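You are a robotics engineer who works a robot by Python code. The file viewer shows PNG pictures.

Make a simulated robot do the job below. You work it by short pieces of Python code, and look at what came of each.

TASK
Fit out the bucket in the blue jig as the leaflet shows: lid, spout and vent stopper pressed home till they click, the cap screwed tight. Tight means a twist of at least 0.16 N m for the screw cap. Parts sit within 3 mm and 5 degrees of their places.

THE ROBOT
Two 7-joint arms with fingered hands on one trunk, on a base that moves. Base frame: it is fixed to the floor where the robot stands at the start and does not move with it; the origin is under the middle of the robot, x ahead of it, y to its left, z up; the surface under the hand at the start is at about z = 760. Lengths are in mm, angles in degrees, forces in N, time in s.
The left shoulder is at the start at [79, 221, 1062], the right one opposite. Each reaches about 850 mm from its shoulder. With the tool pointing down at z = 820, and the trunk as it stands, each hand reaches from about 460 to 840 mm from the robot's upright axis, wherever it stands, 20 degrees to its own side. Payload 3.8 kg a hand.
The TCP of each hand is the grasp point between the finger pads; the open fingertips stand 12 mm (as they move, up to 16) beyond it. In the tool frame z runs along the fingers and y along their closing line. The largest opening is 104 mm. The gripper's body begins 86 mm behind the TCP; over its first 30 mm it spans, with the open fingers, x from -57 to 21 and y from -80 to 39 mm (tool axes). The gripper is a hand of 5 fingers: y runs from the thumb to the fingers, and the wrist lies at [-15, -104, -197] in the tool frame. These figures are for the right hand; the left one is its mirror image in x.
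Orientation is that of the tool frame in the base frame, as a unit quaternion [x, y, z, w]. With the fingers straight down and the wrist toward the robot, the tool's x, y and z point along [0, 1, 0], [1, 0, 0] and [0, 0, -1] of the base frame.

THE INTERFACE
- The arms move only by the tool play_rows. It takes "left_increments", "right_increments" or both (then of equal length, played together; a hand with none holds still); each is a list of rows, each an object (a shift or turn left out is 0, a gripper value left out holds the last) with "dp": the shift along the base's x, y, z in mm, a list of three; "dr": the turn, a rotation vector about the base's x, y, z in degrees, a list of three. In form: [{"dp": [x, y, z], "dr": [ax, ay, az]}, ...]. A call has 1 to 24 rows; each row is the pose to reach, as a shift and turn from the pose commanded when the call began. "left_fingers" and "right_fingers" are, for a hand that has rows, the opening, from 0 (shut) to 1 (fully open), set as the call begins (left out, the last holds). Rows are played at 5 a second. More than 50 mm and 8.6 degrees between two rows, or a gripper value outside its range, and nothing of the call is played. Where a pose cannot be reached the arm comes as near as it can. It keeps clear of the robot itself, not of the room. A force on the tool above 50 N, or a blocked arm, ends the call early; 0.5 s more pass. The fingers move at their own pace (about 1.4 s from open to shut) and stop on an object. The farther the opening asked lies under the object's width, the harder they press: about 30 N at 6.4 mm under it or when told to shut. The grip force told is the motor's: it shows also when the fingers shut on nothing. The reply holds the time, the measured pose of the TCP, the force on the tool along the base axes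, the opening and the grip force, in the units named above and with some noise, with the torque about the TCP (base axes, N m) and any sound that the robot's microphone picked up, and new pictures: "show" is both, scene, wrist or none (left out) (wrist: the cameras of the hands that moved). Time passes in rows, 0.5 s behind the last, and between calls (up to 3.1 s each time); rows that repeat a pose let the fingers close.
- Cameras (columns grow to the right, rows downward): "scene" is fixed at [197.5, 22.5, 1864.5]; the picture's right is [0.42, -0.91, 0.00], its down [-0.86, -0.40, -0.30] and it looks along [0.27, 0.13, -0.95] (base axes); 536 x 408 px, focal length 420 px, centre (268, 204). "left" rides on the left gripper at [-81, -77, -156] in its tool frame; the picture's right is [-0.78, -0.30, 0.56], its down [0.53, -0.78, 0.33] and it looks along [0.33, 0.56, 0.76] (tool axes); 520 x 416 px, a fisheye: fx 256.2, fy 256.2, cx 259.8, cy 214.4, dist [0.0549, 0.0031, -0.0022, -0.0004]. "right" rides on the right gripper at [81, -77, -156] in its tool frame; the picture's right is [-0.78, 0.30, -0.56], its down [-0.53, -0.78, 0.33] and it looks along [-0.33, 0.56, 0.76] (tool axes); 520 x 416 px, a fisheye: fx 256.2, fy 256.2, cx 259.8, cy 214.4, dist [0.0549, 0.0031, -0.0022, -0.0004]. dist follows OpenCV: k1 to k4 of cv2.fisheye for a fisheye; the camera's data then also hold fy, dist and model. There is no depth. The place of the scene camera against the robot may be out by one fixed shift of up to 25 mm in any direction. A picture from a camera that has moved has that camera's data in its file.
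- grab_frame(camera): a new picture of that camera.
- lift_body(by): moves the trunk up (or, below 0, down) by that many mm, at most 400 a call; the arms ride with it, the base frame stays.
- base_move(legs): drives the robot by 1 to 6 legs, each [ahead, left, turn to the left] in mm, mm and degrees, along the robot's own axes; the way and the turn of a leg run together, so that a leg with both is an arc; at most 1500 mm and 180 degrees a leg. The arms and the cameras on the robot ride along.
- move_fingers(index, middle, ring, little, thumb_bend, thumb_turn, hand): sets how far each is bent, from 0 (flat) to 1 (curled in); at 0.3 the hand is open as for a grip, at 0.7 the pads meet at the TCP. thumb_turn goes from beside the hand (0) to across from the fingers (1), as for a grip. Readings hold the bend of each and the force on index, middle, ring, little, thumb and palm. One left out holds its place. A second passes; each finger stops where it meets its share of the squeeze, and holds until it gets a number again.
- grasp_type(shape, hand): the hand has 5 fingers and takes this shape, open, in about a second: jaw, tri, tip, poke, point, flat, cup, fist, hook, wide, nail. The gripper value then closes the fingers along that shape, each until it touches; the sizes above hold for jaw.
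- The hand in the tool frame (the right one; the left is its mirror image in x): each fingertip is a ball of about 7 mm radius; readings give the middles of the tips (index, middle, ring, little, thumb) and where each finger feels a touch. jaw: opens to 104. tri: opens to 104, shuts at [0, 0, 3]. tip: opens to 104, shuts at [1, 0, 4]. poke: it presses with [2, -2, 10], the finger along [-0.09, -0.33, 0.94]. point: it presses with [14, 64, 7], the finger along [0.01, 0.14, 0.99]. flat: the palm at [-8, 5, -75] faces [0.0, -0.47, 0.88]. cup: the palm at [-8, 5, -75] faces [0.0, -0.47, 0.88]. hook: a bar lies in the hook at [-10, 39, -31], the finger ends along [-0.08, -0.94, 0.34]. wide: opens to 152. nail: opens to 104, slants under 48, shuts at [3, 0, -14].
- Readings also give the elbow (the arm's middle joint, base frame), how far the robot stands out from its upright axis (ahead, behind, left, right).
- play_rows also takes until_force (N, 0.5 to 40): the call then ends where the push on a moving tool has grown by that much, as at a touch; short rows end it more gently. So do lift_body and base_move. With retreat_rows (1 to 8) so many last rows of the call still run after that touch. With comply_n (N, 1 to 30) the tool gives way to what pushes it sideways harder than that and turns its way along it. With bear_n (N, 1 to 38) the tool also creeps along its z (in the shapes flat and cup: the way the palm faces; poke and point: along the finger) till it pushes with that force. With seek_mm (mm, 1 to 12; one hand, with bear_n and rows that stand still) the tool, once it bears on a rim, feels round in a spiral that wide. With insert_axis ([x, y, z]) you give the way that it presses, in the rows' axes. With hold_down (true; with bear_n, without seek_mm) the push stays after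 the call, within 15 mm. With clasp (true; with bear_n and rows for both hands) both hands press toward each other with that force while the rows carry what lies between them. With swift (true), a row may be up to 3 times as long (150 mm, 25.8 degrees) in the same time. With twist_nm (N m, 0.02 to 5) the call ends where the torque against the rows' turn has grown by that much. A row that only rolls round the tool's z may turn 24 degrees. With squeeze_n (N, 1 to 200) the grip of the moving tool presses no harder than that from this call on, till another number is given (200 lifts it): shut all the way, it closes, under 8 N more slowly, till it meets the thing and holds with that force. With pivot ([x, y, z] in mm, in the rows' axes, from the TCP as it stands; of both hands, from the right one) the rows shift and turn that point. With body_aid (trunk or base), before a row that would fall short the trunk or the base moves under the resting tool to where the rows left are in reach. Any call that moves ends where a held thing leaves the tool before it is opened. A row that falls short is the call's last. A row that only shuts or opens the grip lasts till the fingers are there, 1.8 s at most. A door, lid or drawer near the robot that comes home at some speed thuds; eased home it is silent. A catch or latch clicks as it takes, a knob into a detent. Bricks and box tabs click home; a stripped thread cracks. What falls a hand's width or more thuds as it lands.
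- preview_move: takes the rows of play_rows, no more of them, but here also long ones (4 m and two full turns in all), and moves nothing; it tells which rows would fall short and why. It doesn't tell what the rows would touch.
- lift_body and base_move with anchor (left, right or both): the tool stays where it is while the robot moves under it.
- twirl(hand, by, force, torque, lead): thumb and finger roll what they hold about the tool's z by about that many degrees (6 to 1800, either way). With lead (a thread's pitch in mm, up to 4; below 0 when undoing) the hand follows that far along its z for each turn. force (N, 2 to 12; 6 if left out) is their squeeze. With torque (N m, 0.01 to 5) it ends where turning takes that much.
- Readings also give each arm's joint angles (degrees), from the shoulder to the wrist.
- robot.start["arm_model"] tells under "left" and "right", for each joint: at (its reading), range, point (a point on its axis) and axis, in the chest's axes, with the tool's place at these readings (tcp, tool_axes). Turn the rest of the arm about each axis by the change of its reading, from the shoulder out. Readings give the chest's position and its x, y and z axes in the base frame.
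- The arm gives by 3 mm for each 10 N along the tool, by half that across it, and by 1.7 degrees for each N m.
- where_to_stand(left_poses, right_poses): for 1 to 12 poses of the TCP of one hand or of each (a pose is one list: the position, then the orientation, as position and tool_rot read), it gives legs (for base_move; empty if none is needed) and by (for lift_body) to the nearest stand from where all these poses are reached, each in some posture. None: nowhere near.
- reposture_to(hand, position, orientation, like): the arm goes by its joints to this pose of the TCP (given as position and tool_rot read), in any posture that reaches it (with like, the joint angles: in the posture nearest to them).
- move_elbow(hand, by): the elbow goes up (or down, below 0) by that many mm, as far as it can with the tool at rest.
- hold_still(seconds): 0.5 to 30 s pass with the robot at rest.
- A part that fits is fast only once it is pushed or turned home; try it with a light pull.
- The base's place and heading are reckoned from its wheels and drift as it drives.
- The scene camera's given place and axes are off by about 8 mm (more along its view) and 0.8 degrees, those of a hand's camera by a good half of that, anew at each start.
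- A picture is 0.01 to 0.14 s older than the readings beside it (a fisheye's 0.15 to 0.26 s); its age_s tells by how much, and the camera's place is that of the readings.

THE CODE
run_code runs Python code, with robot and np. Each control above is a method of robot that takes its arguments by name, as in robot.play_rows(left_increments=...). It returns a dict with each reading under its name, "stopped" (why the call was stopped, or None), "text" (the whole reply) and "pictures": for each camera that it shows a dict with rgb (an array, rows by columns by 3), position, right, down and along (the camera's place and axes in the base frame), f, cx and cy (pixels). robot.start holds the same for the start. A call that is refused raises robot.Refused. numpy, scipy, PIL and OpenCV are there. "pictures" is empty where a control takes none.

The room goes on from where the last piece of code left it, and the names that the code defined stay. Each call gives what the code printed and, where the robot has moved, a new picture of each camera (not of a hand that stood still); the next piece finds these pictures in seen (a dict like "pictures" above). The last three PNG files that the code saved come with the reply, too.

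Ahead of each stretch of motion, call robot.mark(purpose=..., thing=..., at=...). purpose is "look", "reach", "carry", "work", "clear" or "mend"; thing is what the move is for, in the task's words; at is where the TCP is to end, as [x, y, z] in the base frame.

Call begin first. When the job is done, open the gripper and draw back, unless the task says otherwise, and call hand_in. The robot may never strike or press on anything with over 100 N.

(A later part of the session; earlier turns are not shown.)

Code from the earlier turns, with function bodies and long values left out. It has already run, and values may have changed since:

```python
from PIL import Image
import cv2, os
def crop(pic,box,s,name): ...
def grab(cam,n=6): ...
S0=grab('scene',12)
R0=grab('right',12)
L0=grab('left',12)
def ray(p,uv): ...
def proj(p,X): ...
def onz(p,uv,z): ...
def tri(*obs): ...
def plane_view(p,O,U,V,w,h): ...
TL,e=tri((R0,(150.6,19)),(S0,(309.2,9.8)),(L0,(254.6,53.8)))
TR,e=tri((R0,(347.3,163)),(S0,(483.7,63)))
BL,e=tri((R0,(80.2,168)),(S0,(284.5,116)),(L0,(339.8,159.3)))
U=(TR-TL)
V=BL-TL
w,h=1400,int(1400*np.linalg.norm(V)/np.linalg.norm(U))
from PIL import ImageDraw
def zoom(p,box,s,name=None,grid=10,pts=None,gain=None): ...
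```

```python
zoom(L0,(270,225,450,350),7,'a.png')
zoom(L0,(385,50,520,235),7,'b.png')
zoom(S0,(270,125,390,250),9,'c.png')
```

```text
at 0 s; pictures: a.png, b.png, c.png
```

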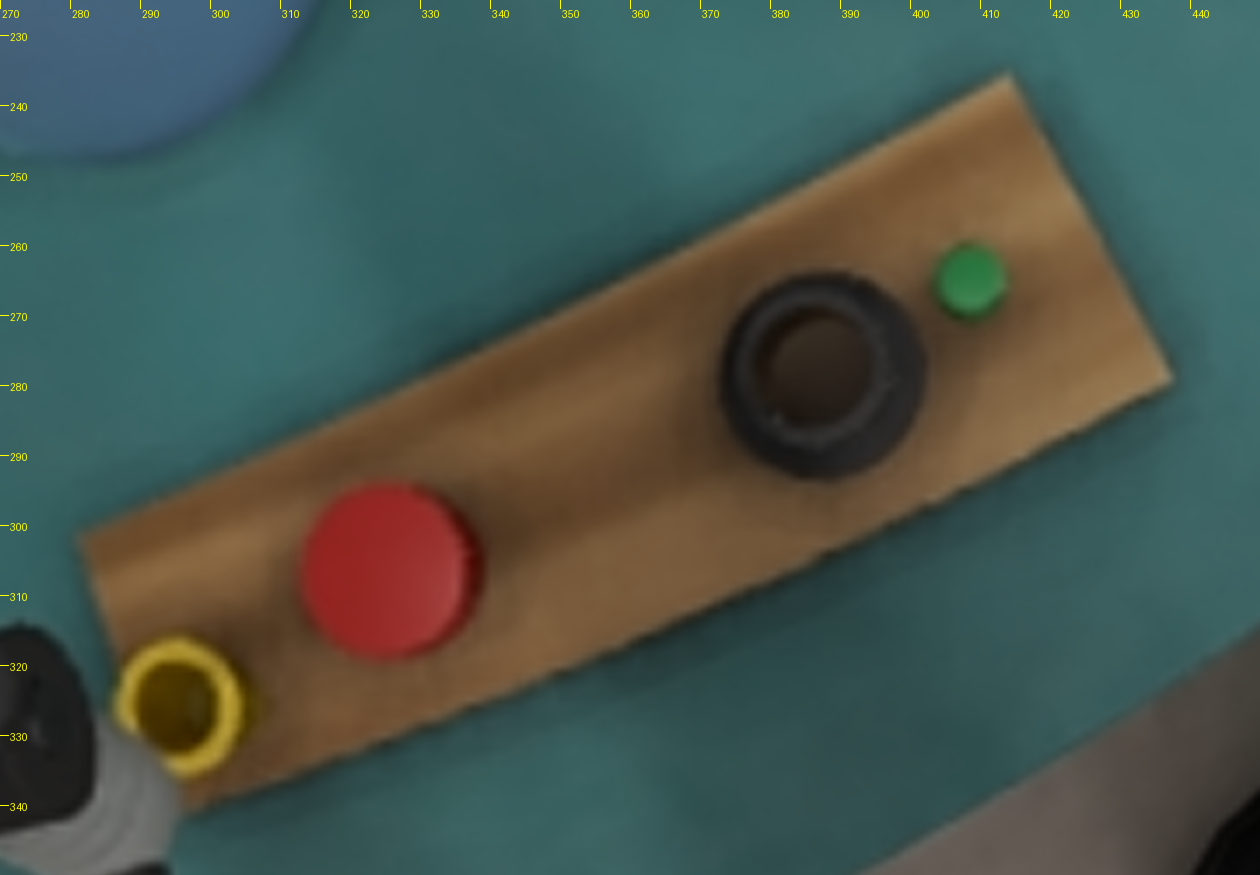

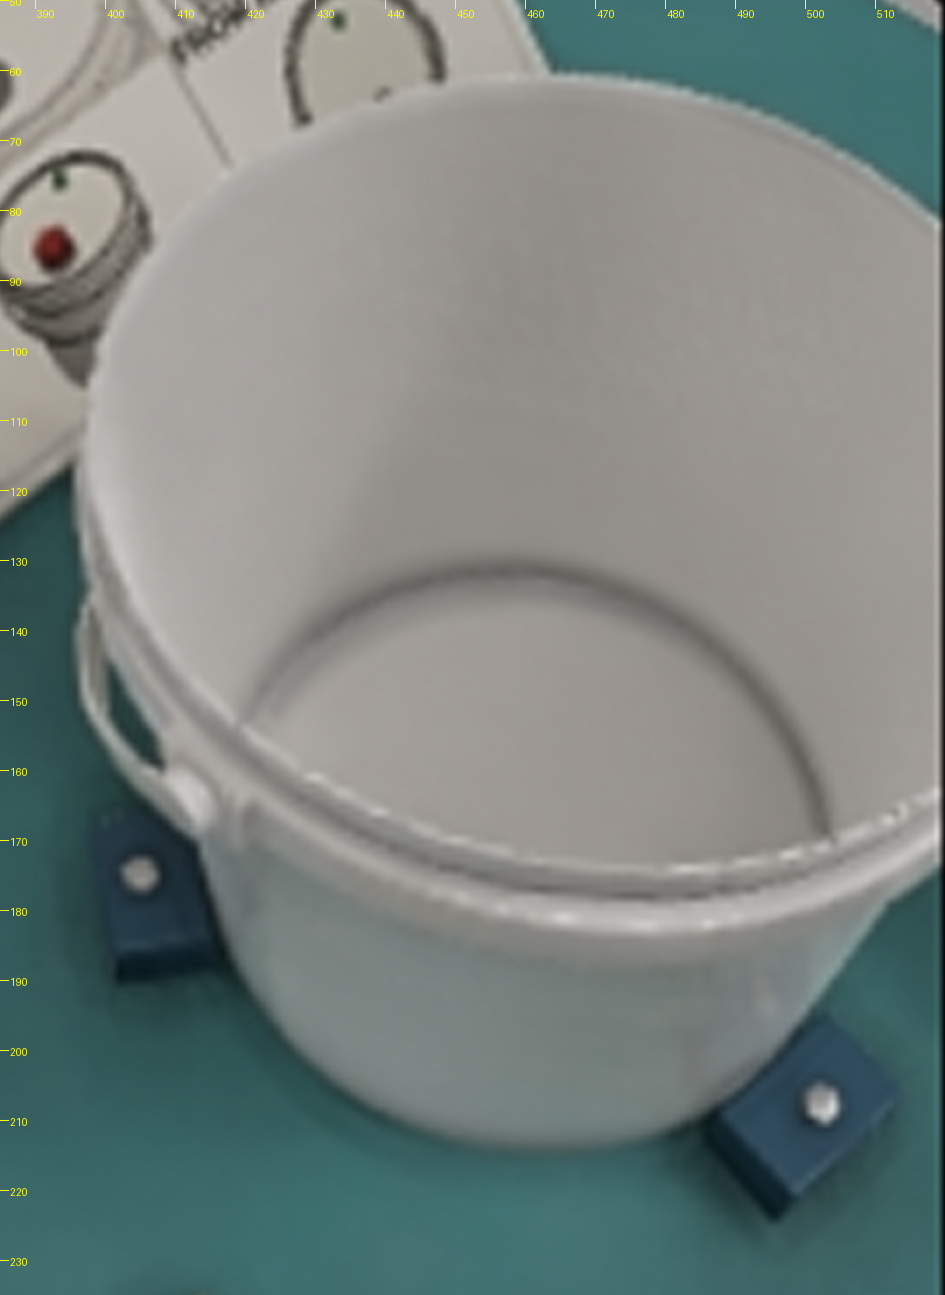

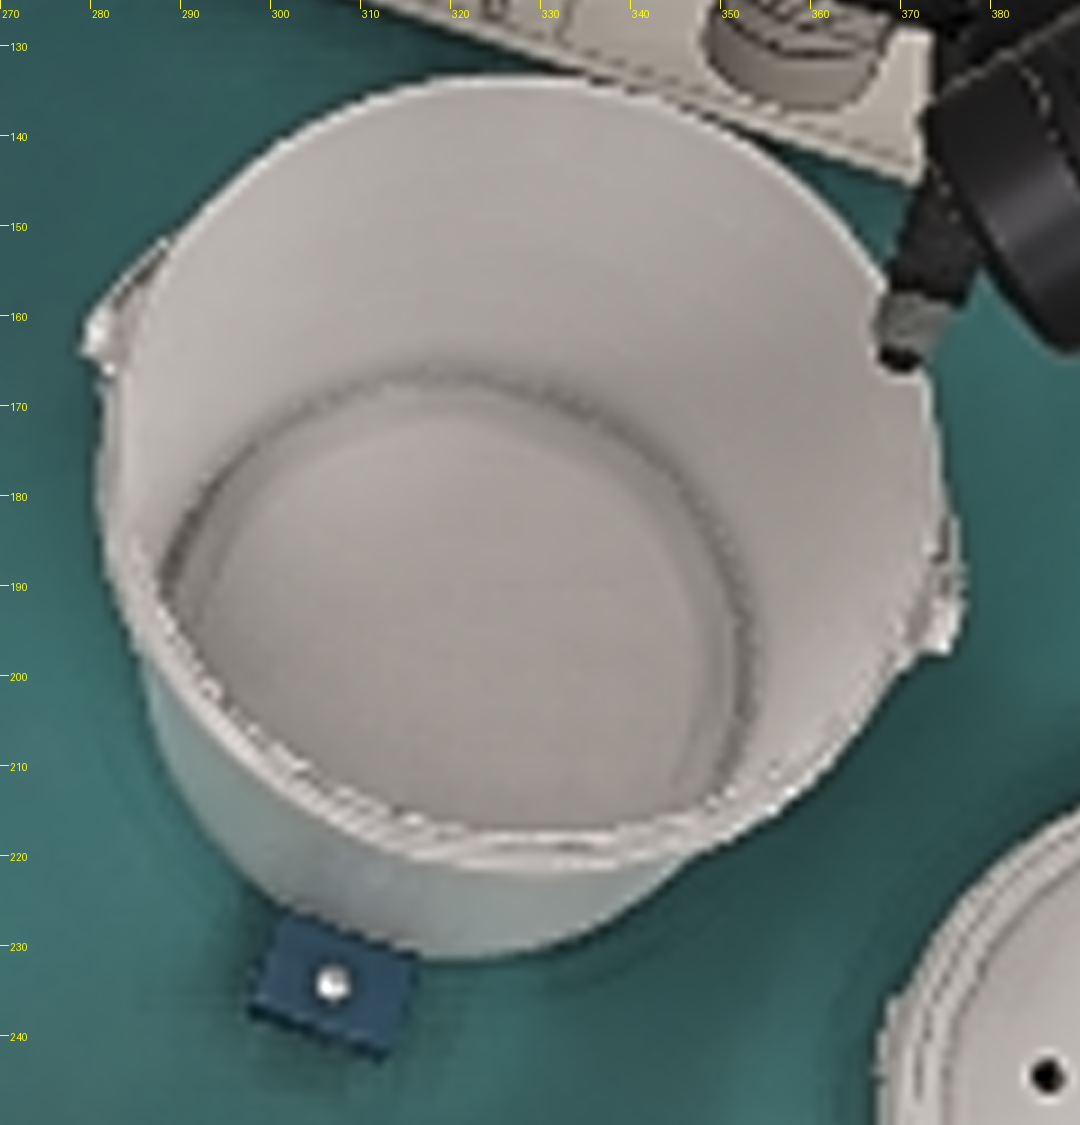

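```python
from scipy.optimize import least_squares
from scipy.spatial.transform import Rotation as Rot
from scipy import ndimage as ndi
S0['cam']='scene';R0['cam']='right';L0['cam']='left'
CAL={'scene':np.zeros(6),'left':np.zeros(6),'right':np.zeros(6)}
def cal(p,c=None):
    c=CAL[p['cam']] if c is None else c
    q=dict(p);M=np.array([p['right'],p['down'],p['along']]).T
    u,s,vt=np.linalg.svd(M);M=u@vt
    q['position']=p['position']+M@c[:3]
    M2=M@Rot.from_rotvec(np.radians(c[3:])).as_matrix()
    q['right'],q['down'],q['along']=M2.T
    return q
def blob(p,uv,r,ch):
    a=p['f32'];u,v=uv
    x0,y0=int(round(u-r)),int(round(v-r));w=a[y0:y0+2*r+1,x0:x0+2*r+1]
    if ch=='g': m=w[...,1]-w[...,0]
    elif ch=='r': m=w[...,0]-w[...,1]
    elif ch=='y': m=w[...,0]-w[...,2]
    elif ch=='b': m=w[...,2]-w[...,0]
    elif ch=='k': m=-w.mean(2)
    elif ch=='w': m=w.mean(2)
    bg=np.median(np.r_[m[0],m[-1],m[:,0],m[:,-1]]);m=m-bg;m=np.clip(m-0.3*m.max(),0,None)
    yy,xx=np.mgrid[:m.shape[0],:m.shape[1]]
    return np.array([x0+(m*xx).sum()/m.sum(),y0+(m*yy).sum()/m.sum()])
# leaflet features via approximate rectified coordinates
def lf(p,ij): return proj(p,TL+ij[0]*U/w+ij[1]*V/h)[0]
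OBS={}
def add(name,p,uv): OBS.setdefault(name,[]).append((p,np.array(uv,float)))
for name,ch,r,r_,l_,s_ in [('g7','g',4,(234,860),(251,824),(235,712)),('g7i','g',4,(421,754),(442,715),None),('y5i','y',5,(880,475),(912,428),(850,343)),
   ('b2','b',17,(697,280),(740,232),(676,166)),('rfin','r',5,(656,829),(677,789),None),('gtop','g',3,(1121,823),(1145,780),None),('y5','y',8,(683,585),(714,540),(666,450))]:
    for p,ij in [(R0,r_),(L0,l_),(S0,s_)]:
        if ij is not None: add(name,p,blob(p,lf(p,ij),r,ch))
for n,l in [('TL',[(R0,(150.3,18.8)),(S0,(308.8,9.6)),(L0,(254.3,53.6))]),('TR',[(R0,(347.2,162.8)),(S0,(483.6,62.8))]),('BL',[(R0,(79.9,167.8)),(S0,(284.3,115.9)),(L0,(339.8,159.2))]),
  ('bFR',[(S0,(259.3,193.4)),(L0,(414.2,235.2)),(R0,(17.9,287))]),('bNR',[(S0,(243.3,222.4)),(L0,(437.6,279.1))]),
  ('green',[(S0,(239.6,200.2)),(L0,(408.6,264.6))]),('red',[(S0,(183.2,172.3)),(L0,(324.8,306.4))]),('yel',[(S0,(159.3,164.8)),(L0,(295.4,325.8))]),
  ('spout',[(S0,(224.1,192.2)),(L0,(386.3,277.3))]),('bolt',[(S0,(306.9,234.1)),(L0,(502.3,207.6))]),
  ('vent',[(S0,blob(S0,(386.4,244.5),4,'k')),(R0,blob(R0,(204.6,380),5,'k'))]),('hole',[(S0,(434.6,259.1)),(R0,(260.0,388.1))]),
  ('earL',[(S0,(280.7,162)),(L0,(412,164)),(R0,(29,257))]),('earR',[(S0,(375,195)),(R0,(201.3,337))])]:
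    for p,uv in l: add(n,p,uv)
KNOWN={'rth':np.array([606.5-59.0,-28.3,1090.2]),'lth':np.array([446.2-59.4,334.4,1111.2])}
add('rth',S0,(371,161));add('lth',S0,(164.7,154.7))
SIG={'rth':1.5,'lth':1.5,'earL':1.2,'earR':1.2}
def ba(verbose=True,extra=None):
    names=[n for n in OBS if n not in KNOWN and len(OBS[n])>1]
    X0=[tri(*[(cal(p),uv) for p,uv in OBS[n]])[0] for n in names]
    x0=np.r_[CAL['scene'],CAL['left'],CAL['right'],np.ravel(X0)]
    def res(x,show=False):
        C={'scene':x[:6],'left':x[6:12],'right':x[12:18]}
        Xs=dict(zip(names,x[18:].reshape(-1,3)));Xs.update(KNOWN)
        r=[x[:3]/15,x[3:6]/0.6,x[6:9]/3,x[9:12]/0.4,x[12:15]/3,x[15:18]/0.4]
        cache={}
        for n,X in Xs.items():
            es=[]
            for p,uv in OBS.get(n,[]):
                if id(p) not in cache: cache[id(p)]=cal(p,C[p['cam']])
                e=proj(cache[id(p)],X)[0]-uv;es.append(e.round(1).tolist());r.append(e/SIG.get(n,0.4))
            if show: print(n,X.round(1),es)
        if extra: r.append(np.atleast_1d(extra(Xs)))
        return np.concatenate(r)
    s=least_squares(res,x0,loss='soft_l1',f_scale=2)
    CAL.update({'scene':s.x[:6],'left':s.x[6:12],'right':s.x[12:18]})
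    if verbose: res(s.x,True);print({k:v.round(2) for k,v in CAL.items()})
    return dict(zip(names,s.x[18:].reshape(-1,3)))
PT=ba()
```

```text
g7 [763.4 157.4 810.1] [[-0.0, 0.1], [0.0, -0.0], [-0.0, -0.1]]
g7i [784.8 101.7 839.8] [[-0.0, 0.0], [-0.0, -0.0]]
y5i [838.5 -29.5 916.1] [[0.0, -0.0], [0.1, 0.0], [-0.0, -0.1]]
b2 [863.8  29.4 964.8] [[-0.0, 0.0], [0.1, -0.0], [-0.0, -0.2]]
rfin [778.2  29.5 820.9] [[0.0, 0.0], [-0.0, -0.0]]
gtop [ 787.9 -110.   822.4] [[0.0, 0.1], [-0.1, -0.0]]
y5 [816.7  26.3 885.8] [[0.0, 0.0], [0.1, 0.0], [-0.1, -0.1]]
TL [ 881.8  240.9 1026. ] [[-0.0, -0.1], [0.3, 0.1], [-0.0, 0.1]]
TR [ 912.7 -178.3 1024. ] [[0.0, 0.0], [-0.0, -0.0]]
BL [731.6 230.7 765.7] [[0.1, 0.1], [-0.1, 0.1], [-0.2, -0.1]]
bFR [488.6 194.1 768.9] [[0.4, 0.1], [0.0, 0.1], [-0.1, -0.1]]
bNR [397.7 199.4 766.9] [[0.0, -0.0], [0.0, 0.0]]
green [445.  232.1 784. ] [[-0.0, 0.0], [-0.0, -0.0]]
red [450.3 403.4 792.1] [[0.1, -0.0], [-0.1, 0.1]]
yel [437.7 465.6 810.5] [[-0.1, -0.1], [0.1, -0.0]]
spout [444.  277.1 795.9] [[-0.2, 0.2], [-0.0, -0.2]]
bolt [434.4  32.7 786.7] [[-0.0, 0.1], [-0.0, -0.0]]
vent [ 491.5 -161.3  797.4] [[0.0, -0.0], [-0.0, 0.0]]
hole [ 507.8 -284.4  795. ] [[-0.2, 0.1], [0.1, -0.1]]
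earL [537.  156.1 924.4] [[0.2, -0.1], [0.1, 0.1], [-0.1, -0.1]]
earR [553.7 -76.3 921.6] [[-0.0, 0.0], [0.0, -0.0]]
rth [ 547.5  -28.3 1090.2] [[-0.2, 0.2]]
lth [ 386.8  334.4 1111.2] [[0.9, -0.3]]
{'scene': array([ 0.86, 23.32,  4.63, -0.65, -0.54,  0.25]), 'left': array([ 3.04, -0.41,  2.78, -0.04,  0.09,  0.1 ]), 'right': array([ 1.51, -1.99, -2.66,  0.13,  0.12,  0.04])}
at 0 s; pictures: none, as the robot has not moved
```

```python
def circ(c,r,n=72,a0=0,a1=360):
    a=np.radians(np.linspace(a0,a1,n,endpoint=(a1-a0<360)))
    return np.c_[c[0]+r*np.cos(a),c[1]+r*np.sin(a),np.full(n,c[2])]
def fit2d(xy):
    A=np.c_[2*xy,np.ones(len(xy))];s=np.linalg.lstsq(A,(xy**2).sum(1),rcond=None)[0]
    return s[:2],np.sqrt(s[2]+s[:2]@s[:2])
def fitcirc(obs,x0):
    def res(x):
        return np.concatenate([np.hypot(*(onz(cal(p),uv,x[2])[:,:2]-x[:2]).T)-x[3] for p,uv in obs])
    s=least_squares(res,x0,loss='soft_l1',f_scale=0.7);return s.x,np.std(s.fun)
def edge(p,c,r,a0,a1,n=40,span=6,fn=None,sign=-1):
    # search radially on the plane z=c[2] for the strongest edge
    q=cal(p);a=p['f32'];g=fn(a) if fn else a[...,0]
    out=[]
    for ang in np.radians(np.linspace(a0,a1,n)):
        rr=np.arange(r-span,r+span,0.1)
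        X=np.c_[c[0]+rr*np.cos(ang),c[1]+rr*np.sin(ang),np.full(len(rr),c[2])]
        uv=proj(q,X)
        if uv[:,0].min()<1 or uv[:,1].min()<1 or uv[:,0].max()>a.shape[1]-2 or uv[:,1].max()>a.shape[0]-2: continue
        v=ndi.map_coordinates(g,[uv[:,1],uv[:,0]],order=3)
        d=sign*ndi.gaussian_filter1d(v,4,order=1,mode='nearest');i=d.argmax()
        if 2<i<len(rr)-3: out.append(uv[i])
    return np.array(out)
rimR=np.array([(450,88),(98,450),(470,823),(816,450),(700,198),(200,190),(180,688),(690,748)])/4+(-.5,189.5)
rimS=np.array([(510,73),(270,143),(810,180),(540,832),(300,770),(700,812),(170,605)])/9+(270,125)
rimL=np.array([(560,74),(300,128),(100,350),(800,130),(650,873),(350,790),(850,835),(120,570)])/7+(385,50)
BK,e=fitcirc([(R0,rimR),(S0,rimS),(L0,rimL)],[545,40,950,100]);print('bucket',BK,e)
linS=np.array([(340,68),(205,185),(468,180),(340,299),(430,266),(250,272),(430,100),(250,100)])/3.5+(119.5,19.5)
linL=np.array([(245,88),(352,190),(320,340),(170,453),(100,170),(250,412),(320,118)])/4+(199.5,119.5)
LN,e=fitcirc([(S0,linS),(L0,linL)],[650,400,930,80]);print('liner',LN,e)
lbS=np.array([(360,391),(300,373),(430,365),(460,320)])/3.5+(119.5,19.5)
lbL=np.array([(335,511),(420,480),(472,390),(460,430)])/4+(199.5,119.5)
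print('liner bottom',fitcirc([(S0,lbS),(L0,lbL)],[650,400,760,75]))
zoom(S0,(165,25,270,140),9,'a.png',pts=[proj(cal(S0),circ(LN[:3],LN[3]))])
zoom(L0,(205,130,330,255),9,'b.png',pts=[proj(cal(L0),circ(LN[:3],LN[3]))])
zoom(R0,(10,200,220,410),5,'c.png',pts=[proj(cal(R0),circ(BK[:3],BK[3]))])
```

```text
bucket [547.13466882  40.38611923 944.20516018 104.41803649] 1.0663721710151797
liner [694.76652856 410.28626058 924.39040926  96.6312428 ] 1.0712278006203446
liner bottom (array([696.03740892, 410.8765151 , 748.86376072,  82.71764958]), np.float64(0.6208478293696162))
at 0 s; pictures: a.png, b.png, c.png
```

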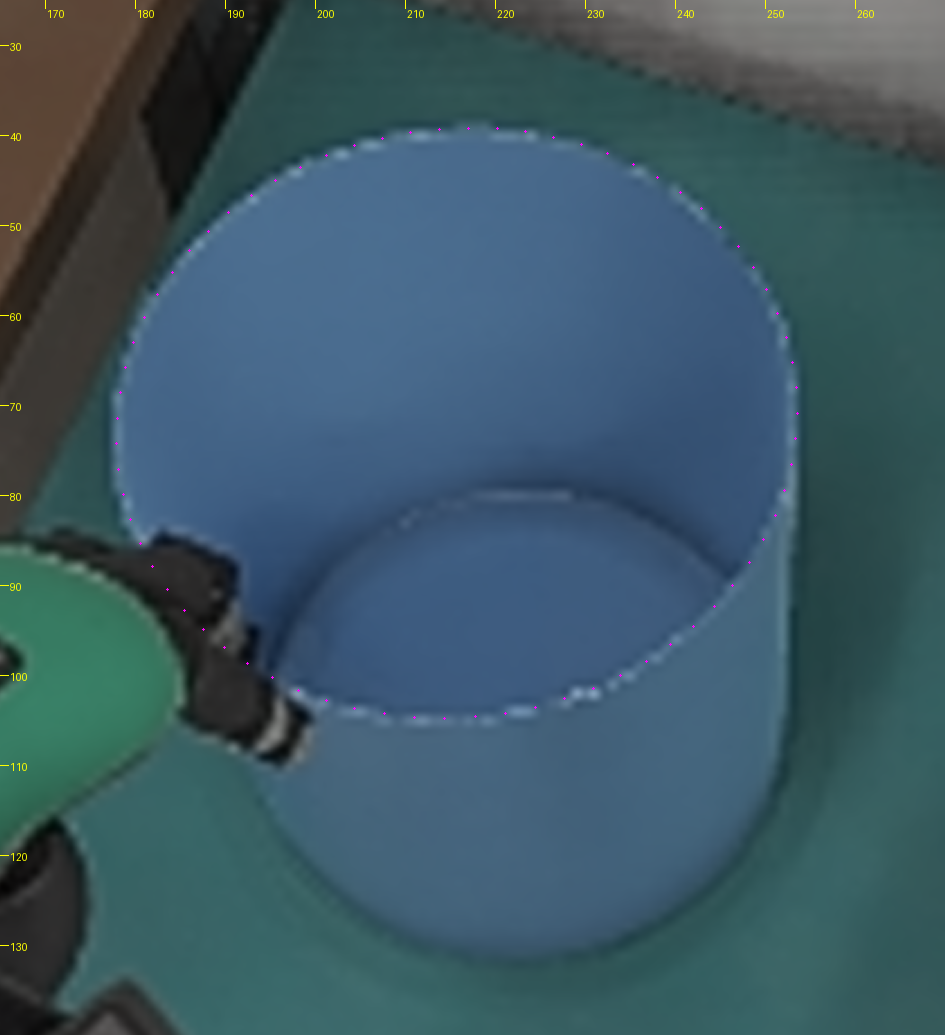

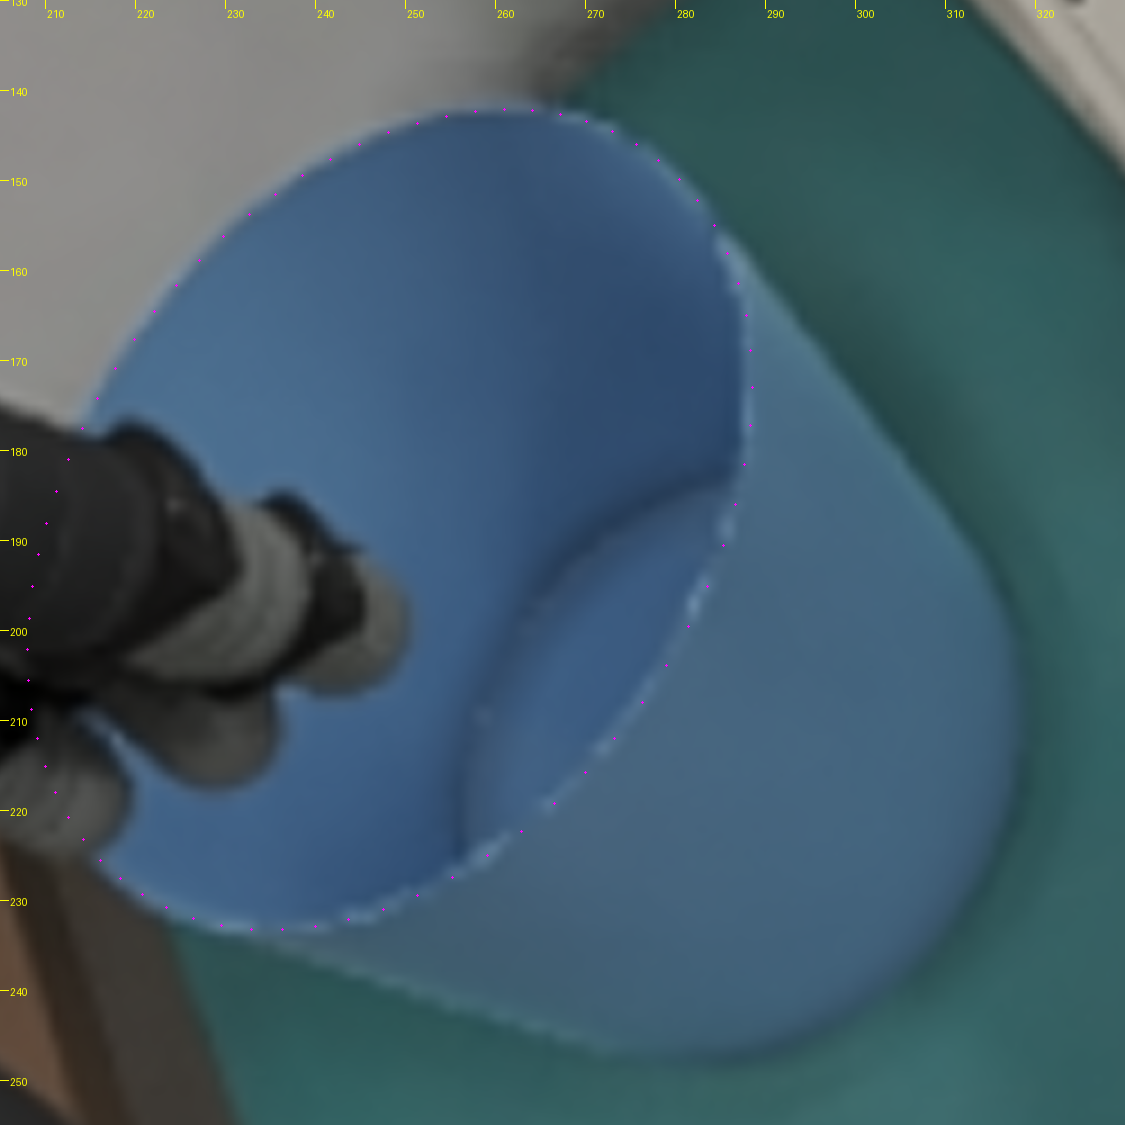

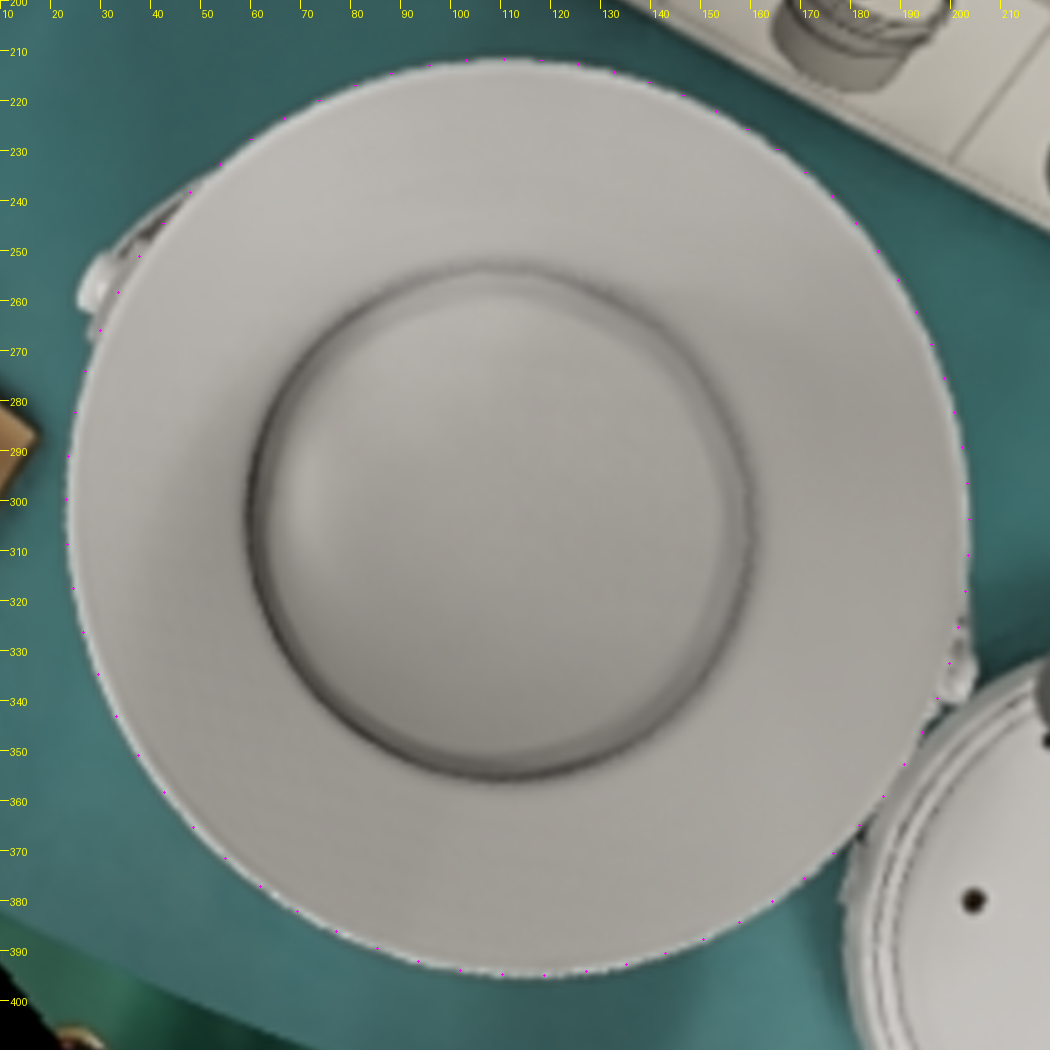

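```python
LAST=dict(robot.start)
R_DOWN=Rot.from_matrix(np.array([[0,1,0],[1,0,0],[0,0,-1]]).T)
def ori(yaw=0,pitch=0,roll=0):
    # yaw about base z, then pitch about the tool's x, roll about the tool's y
    return Rot.from_euler('z',yaw,degrees=True)*R_DOWN*Rot.from_euler('xy',[pitch,roll],degrees=True)
def pose(hd,r=None):
    r=LAST if r is None else r
    return np.array(r[hd+'_position'],float),Rot.from_quat(r[hd+'_tool_rot'])
def ypr(R):
    M=(R*R_DOWN.inv());return M.as_euler('ZYX',degrees=True).round(1)
def dense(hd,wps,blend=25,start=None):
    p,R=pose(hd) if start is None else start
    Ps=[p];Rs=[R]
    for w_ in wps:
        Ps.append(np.array(w_[0],float));Rs.append(Rs[-1] if len(w_)<2 or w_[1] is None else w_[1])
    pp=[];rv=[]
    for i in range(len(Ps)-1):
        d=(Rs[i+1]*Rs[i].inv()).as_rotvec()
        L=max(np.linalg.norm(Ps[i+1]-Ps[i]),np.degrees(np.linalg.norm(d))*5.5,1)
        for t in np.linspace(0,1,int(np.ceil(L))+1)[(1 if i else 0):]:
            pp.append(Ps[i]+t*(Ps[i+1]-Ps[i]));rv.append((Rot.from_rotvec(t*d)*Rs[i]*R.inv()).as_rotvec())
    A=np.c_[np.array(pp)-p,np.degrees(rv)]
    k=min(blend,len(A)-1)
    if k>1 and len(wps)>1:
        B=np.r_[2*A[0]-A[k:0:-1],A,2*A[-1]-A[-2:-k-2:-1]]
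        A=ndi.uniform_filter1d(B,2*k+1,axis=0)[k:-k]
    return A
def rows_from(A,n):
    t=np.arange(1,n+1)/n;a=0.25
    s=np.where(t<a,t*t/(2*a),np.where(t>1-a,1-a-(1-t)**2/(2*a),t-a/2))/(1-a)
    s=0.8*s+0.2*t
    B=np.array([np.interp(s*(len(A)-1),np.arange(len(A)),A[:,j]) for j in range(6)]).T
    return [{'dp':b[:3].round(2).tolist(),'dr':b[3:].round(3).tolist()} for b in B]
def plan(left=None,right=None,step=34,n=None,blend=25):
    D={hd:dense(hd,w_,blend) for hd,w_ in [('left',left),('right',right)] if w_}
    if n is None: n=int(min(24,max(2,np.ceil(max(len(A) for A in D.values())*1.27/step))))
    return {hd+'_increments':rows_from(A,n) for hd,A in D.items()}
def show(r,hands=('left','right'),full=False):
    print('t',r.get('time_s'),'stopped:',r.get('stopped'))
    for ln in r['text'].split('\n'):
        if not any(ln.startswith(k) for k in ['left_','right_','time_s','trunk travel','robot x','stands out','chest ']): print('  |',ln)
    for hd in hands:
        p,R=pose(hd,r)
        print(hd,p,'ypr',ypr(R),'F',r[hd+'_force'],'T',r[hd+'_ft_torque'],'w',r[hd+'_gripper_width'],'g',r[hd+'_grip_force'],'ff',r[hd+'_finger forces'],'q',r[hd+'_joint angles'])
        if full: print('   tips',r[hd+'_fingertips'],'bend',r[hd+'_bend'],'elbow',r[hd+'_elbow'])
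def do(r,hands=('left','right'),full=False):
    LAST.update(r);show(r,hands,full);return r
def go(left=None,right=None,step=34,n=None,blend=25,hold=0,full=False,**kw):
    rows=plan(left,right,step,n,blend)
    if hold: rows={k:v+[v[-1]]*hold for k,v in rows.items()}
    return do(robot.play_rows(**rows,**kw),[h_ for h_,w_ in [('left',left),('right',right)] if w_],full)
def pv(hd,wps):
    p,R=pose(hd);rows=[{'dp':(np.array(a)-p).tolist(),'dr':np.degrees((b*R.inv()).as_rotvec()).tolist()} for a,b in wps]
    print(robot.preview_move(**{hd+'_increments':rows})['text'])
_grab=grab
def grab(cam,n=6):
    p=_grab(cam,n);p['cam']=cam
    if cam!='scene': p['tcp']=pose(cam)
    return p
lidin_S=np.array([(500,160),(152,500),(560,917),(923,550),(260,245),(800,843),(250,790),(700,200)])/10+(360,200)
lidin_R=np.array([(192,670),(310,365),(1080,640),(1000,880),(975,290),(240,900)])/10+(170,320)
print('lid inner',fitcirc([(S0,lidin_S),(R0,lidin_R)],[500,-225,800,95]))
lo_S=np.array([(500,103),(700,148),(974,640),(880,840),(560,986),(300,135)])/10+(360,200)
for z in (790,795,800,805): print(z,fit2d(onz(cal(S0),lo_S,z)[:,:2]))
hR=np.array([(818,690),(985,660),(915,583),(885,780),(845,615),(955,750)])/10+(170,320)
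print('hole',fit2d(onz(cal(R0),hR,796)[:,:2]))
print('pedestal edge',onz(cal(R0),np.array([(918,590),(913,690),(885,770)])/10+(170,320),794))
pv('left',[([599,410,1000],ori(0)),([599,410,910],ori(0)),([599,410,1120],ori(0)),([451,40,1120],ori(0)),([451,40,955],ori(0))])
pv('right',[([520,-310,950],ori(-82)),([512,-318,797],ori(-82)),([512,-318,1000],ori(-82)),([640,47,1000],ori(4)),([640,47,950],ori(4))])
```

```text
lid inner (array([ 501.47695859, -231.59629195,  795.33754889,   97.24082838]), np.float64(1.3352953698462457))
790 (array([ 501.57097639, -229.60487368]), np.float64(113.6641099201019))
795 (array([ 500.05362612, -228.4642736 ]), np.float64(113.12951413479199))
800 (array([ 498.53627584, -227.32367352]), np.float64(112.59491834947934))
805 (array([ 497.01892557, -226.18307344]), np.float64(112.06032256416806))
hole (array([ 507.67458773, -284.14302785]), np.float64(20.70885590141054))
pedestal edge [[ 526.70671398 -282.25464569  794.        ]
 [ 506.45415827 -288.64761378  794.        ]
 [ 488.93443772 -288.04461878  794.        ]]
every row is in reach
left fingertips at the last pose, as now bent (base frame): [[508.0, 34.0, 952.0], [509.0, 51.0, 951.0], [510.0, 68.0, 955.0], [507.0, 83.0, 974.0], [391.0, 40.0, 953.0]]
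every row is in reach
right fingertips at the last pose, as now bent (base frame): [[696.0, 57.0, 948.0], [699.0, 40.0, 947.0], [700.0, 23.0, 951.0], [699.0, 8.0, 970.0], [580.0, 43.0, 949.0]]
at 0 s; pictures: scene
```

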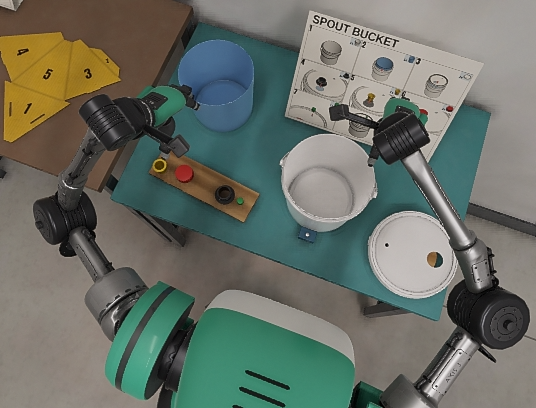

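```python
robot.mark(purpose='reach',thing='liner (left hand), lid (right hand)',at=[599,410,912])
r=go(left=[([570,400,1030],ori(0)),([599,410,965],ori(0))],
     right=[([550,-220,1040],ori(-45)),([512,-320,890],ori(-82))],left_fingers=0.45,right_fingers=0.55,blend=50,full=True)
L1=grab('left');R1=grab('right');S1=grab('scene')
zoom(L1,(0,0,520,416),2.4,'a.png',grid=20,pts=[proj(cal(L1),circ(LN[:3],LN[3]))])
zoom(R1,(0,0,520,416),2.4,'b.png',grid=20,pts=[proj(cal(R1),circ([499.5,-228,796],111)),proj(cal(R1),circ([507.7,-284.1,796],20.5,24))])
```

```text
t 4.0 stopped: None
  | left joints allow a turn about the tool's z of: [90.0, -140.0]
  | right joints allow a turn about the tool's z of: [240.0, -100.0]
left [598.7 409.7 965.9] ypr [-0.1  0.   0. ] F [-1.0, -0.8, -0.2] T [0.03, -0.01, -0.02] w 46.6 g 0.0 ff [0.0, 0.0, 0.0, 0.1, 0.0, 0.1] q [70.1, 64.3, -28.8, 92.3, 65.4, -83.9, 14.2]
   tips [[-6.2, 30.0, 3.9], [11.9, 31.8, 4.0], [26.5, 31.0, 0.8], [42.1, 33.3, -12.3], [-0.1, -30.8, 3.4]] bend [0.52, 0.52, 0.52, 0.52, 0.52, 1.0] elbow [210.3, 478.8, 1008.4]
right [ 510.3 -319.4  890.2] ypr [-81.9   0.2   0. ] F [0.1, -0.2, 0.7] T [0.0, 0.02, 0.02] w 57.1 g 0.1 ff [0.0, 0.1, 0.1, 0.0, 0.1, 0.0] q [125.6, 57.6, -111.1, 110.7, -108.0, 108.0, -50.7]
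   tips [[4.9, 35.5, 4.2], [-11.3, 36.3, 4.1], [-26.4, 37.0, 0.0], [-42.8, 37.8, -11.2], [0.0, -36.0, 2.8]] bend [0.48, 0.48, 0.48, 0.48, 0.48, 1.0] elbow [248.6, -453.7, 1120.2]
at 4 s; pictures: scene, right, left, a.png, b.png
```

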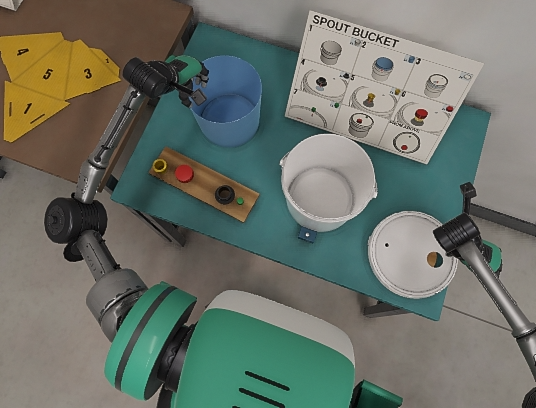

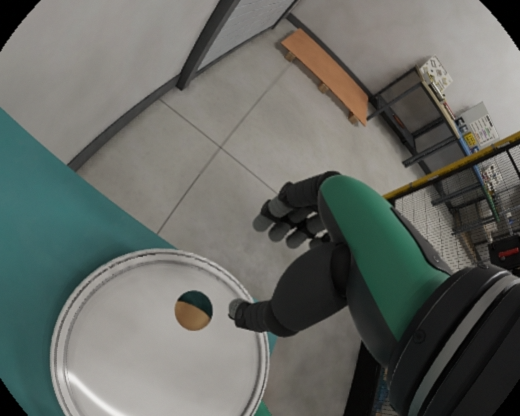

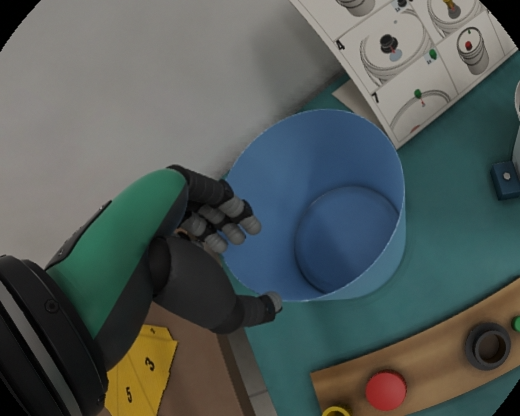

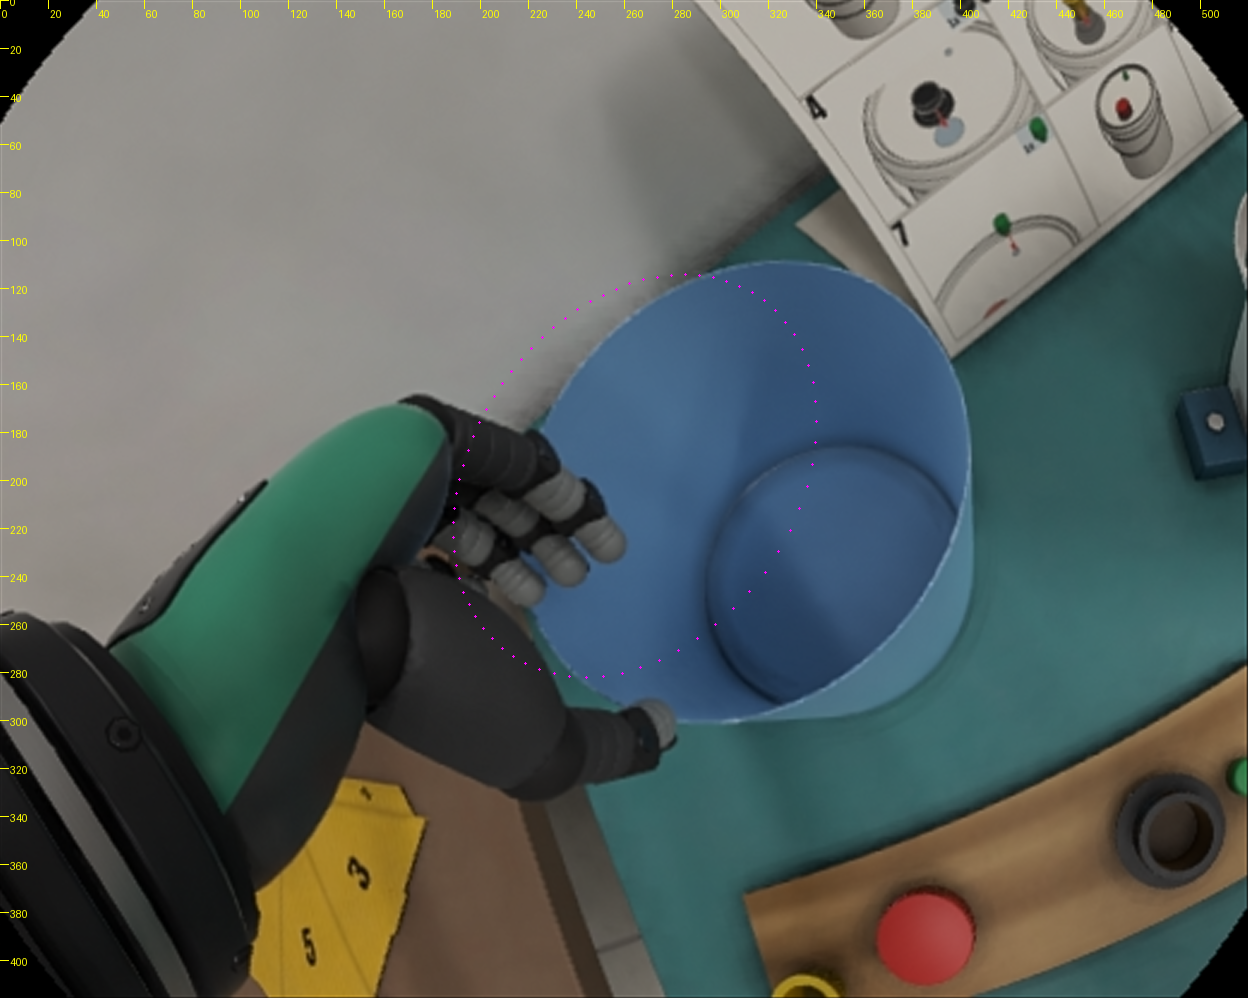

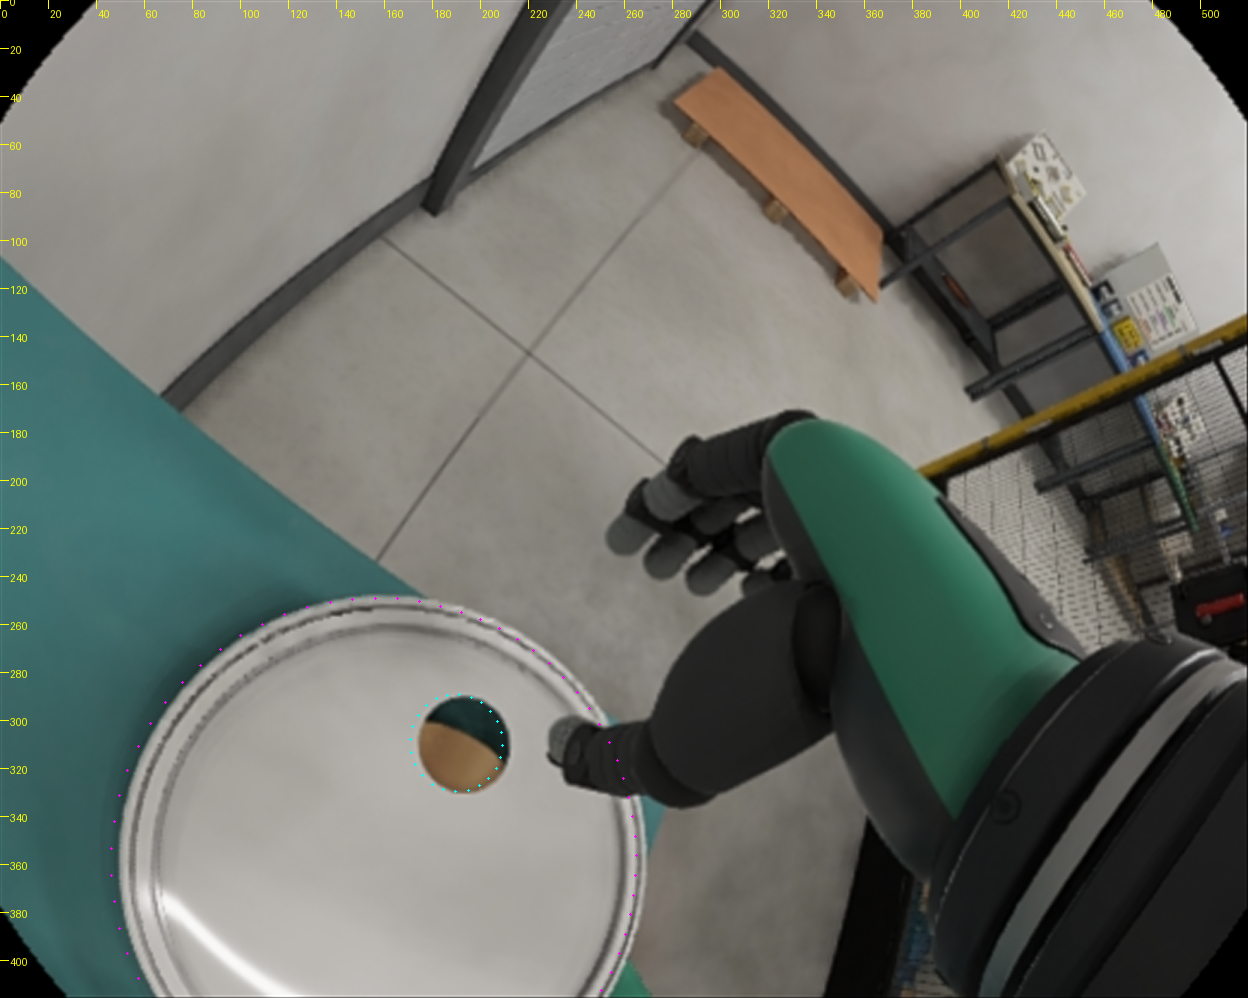

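```python
print(r['text'])
d=np.abs(S1['f32']-S0['f32']).mean(2)
Image.fromarray(np.clip(d*5,0,255).astype(np.uint8)).resize((1072,816)).save('a.png')
zoom(S1,(165,35,280,160),9,'b.png')
zoom(L1,(200,90,420,320),5,'c.png')
```

```text
time_s: 4.0
left_position: [598.7, 409.7, 965.9]
left_tool_rot: [0.708, 0.707, 0.0, 0.0]
left_force: [-1.0, -0.8, -0.2]
left_ft_torque: [0.03, -0.01, -0.02]
left_gripper_width: 46.6
left_grip_force: 0.0
left_shape: jaw
left_bend: [0.52, 0.52, 0.52, 0.52, 0.52, 1.0]
left_finger forces: [0.0, 0.0, 0.0, 0.1, 0.0, 0.1]
left_fingertips: [[-6.2, 30.0, 3.9], [11.9, 31.8, 4.0], [26.5, 31.0, 0.8], [42.1, 33.3, -12.3], [-0.1, -30.8, 3.4]]
left_joint angles: [70.1, 64.3, -28.8, 92.3, 65.4, -83.9, 14.2]
left_elbow: [210.3, 478.8, 1008.4]
right_position: [510.3, -319.4, 890.2]
right_tool_rot: [0.997, 0.071, 0.0, -0.002]
right_force: [0.1, -0.2, 0.7]
right_ft_torque: [0.0, 0.02, 0.02]
right_gripper_width: 57.1
right_grip_force: 0.1
right_shape: jaw
right_bend: [0.48, 0.48, 0.48, 0.48, 0.48, 1.0]
right_finger forces: [0.0, 0.1, 0.1, 0.0, 0.1, 0.0]
right_fingertips: [[4.9, 35.5, 4.2], [-11.3, 36.3, 4.1], [-26.4, 37.0, 0.0], [-42.8, 37.8, -11.2], [0.0, -36.0, 2.8]]
right_joint angles: [125.6, 57.6, -111.1, 110.7, -108.0, 108.0, -50.7]
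right_elbow: [248.6, -453.7, 1120.2]
left joints allow a turn about the tool's z of: [90.0, -140.0]
right joints allow a turn about the tool's z of: [240.0, -100.0]
trunk travel left (down, up): [-150.0, 306.0]
robot x, y, heading: [0.2, 0.4, -0.2]
stands out: [664.0, 316.0, 549.0, 527.0]
chest position: [40.3, 0.0, 1072.9]
chest axes: [[0.9704, 0.0, -0.2413], [0.0, 1.0, 0.0], [0.2413, 0.0, 0.9704]]
at 4 s; pictures: a.png, b.png, c.png
```

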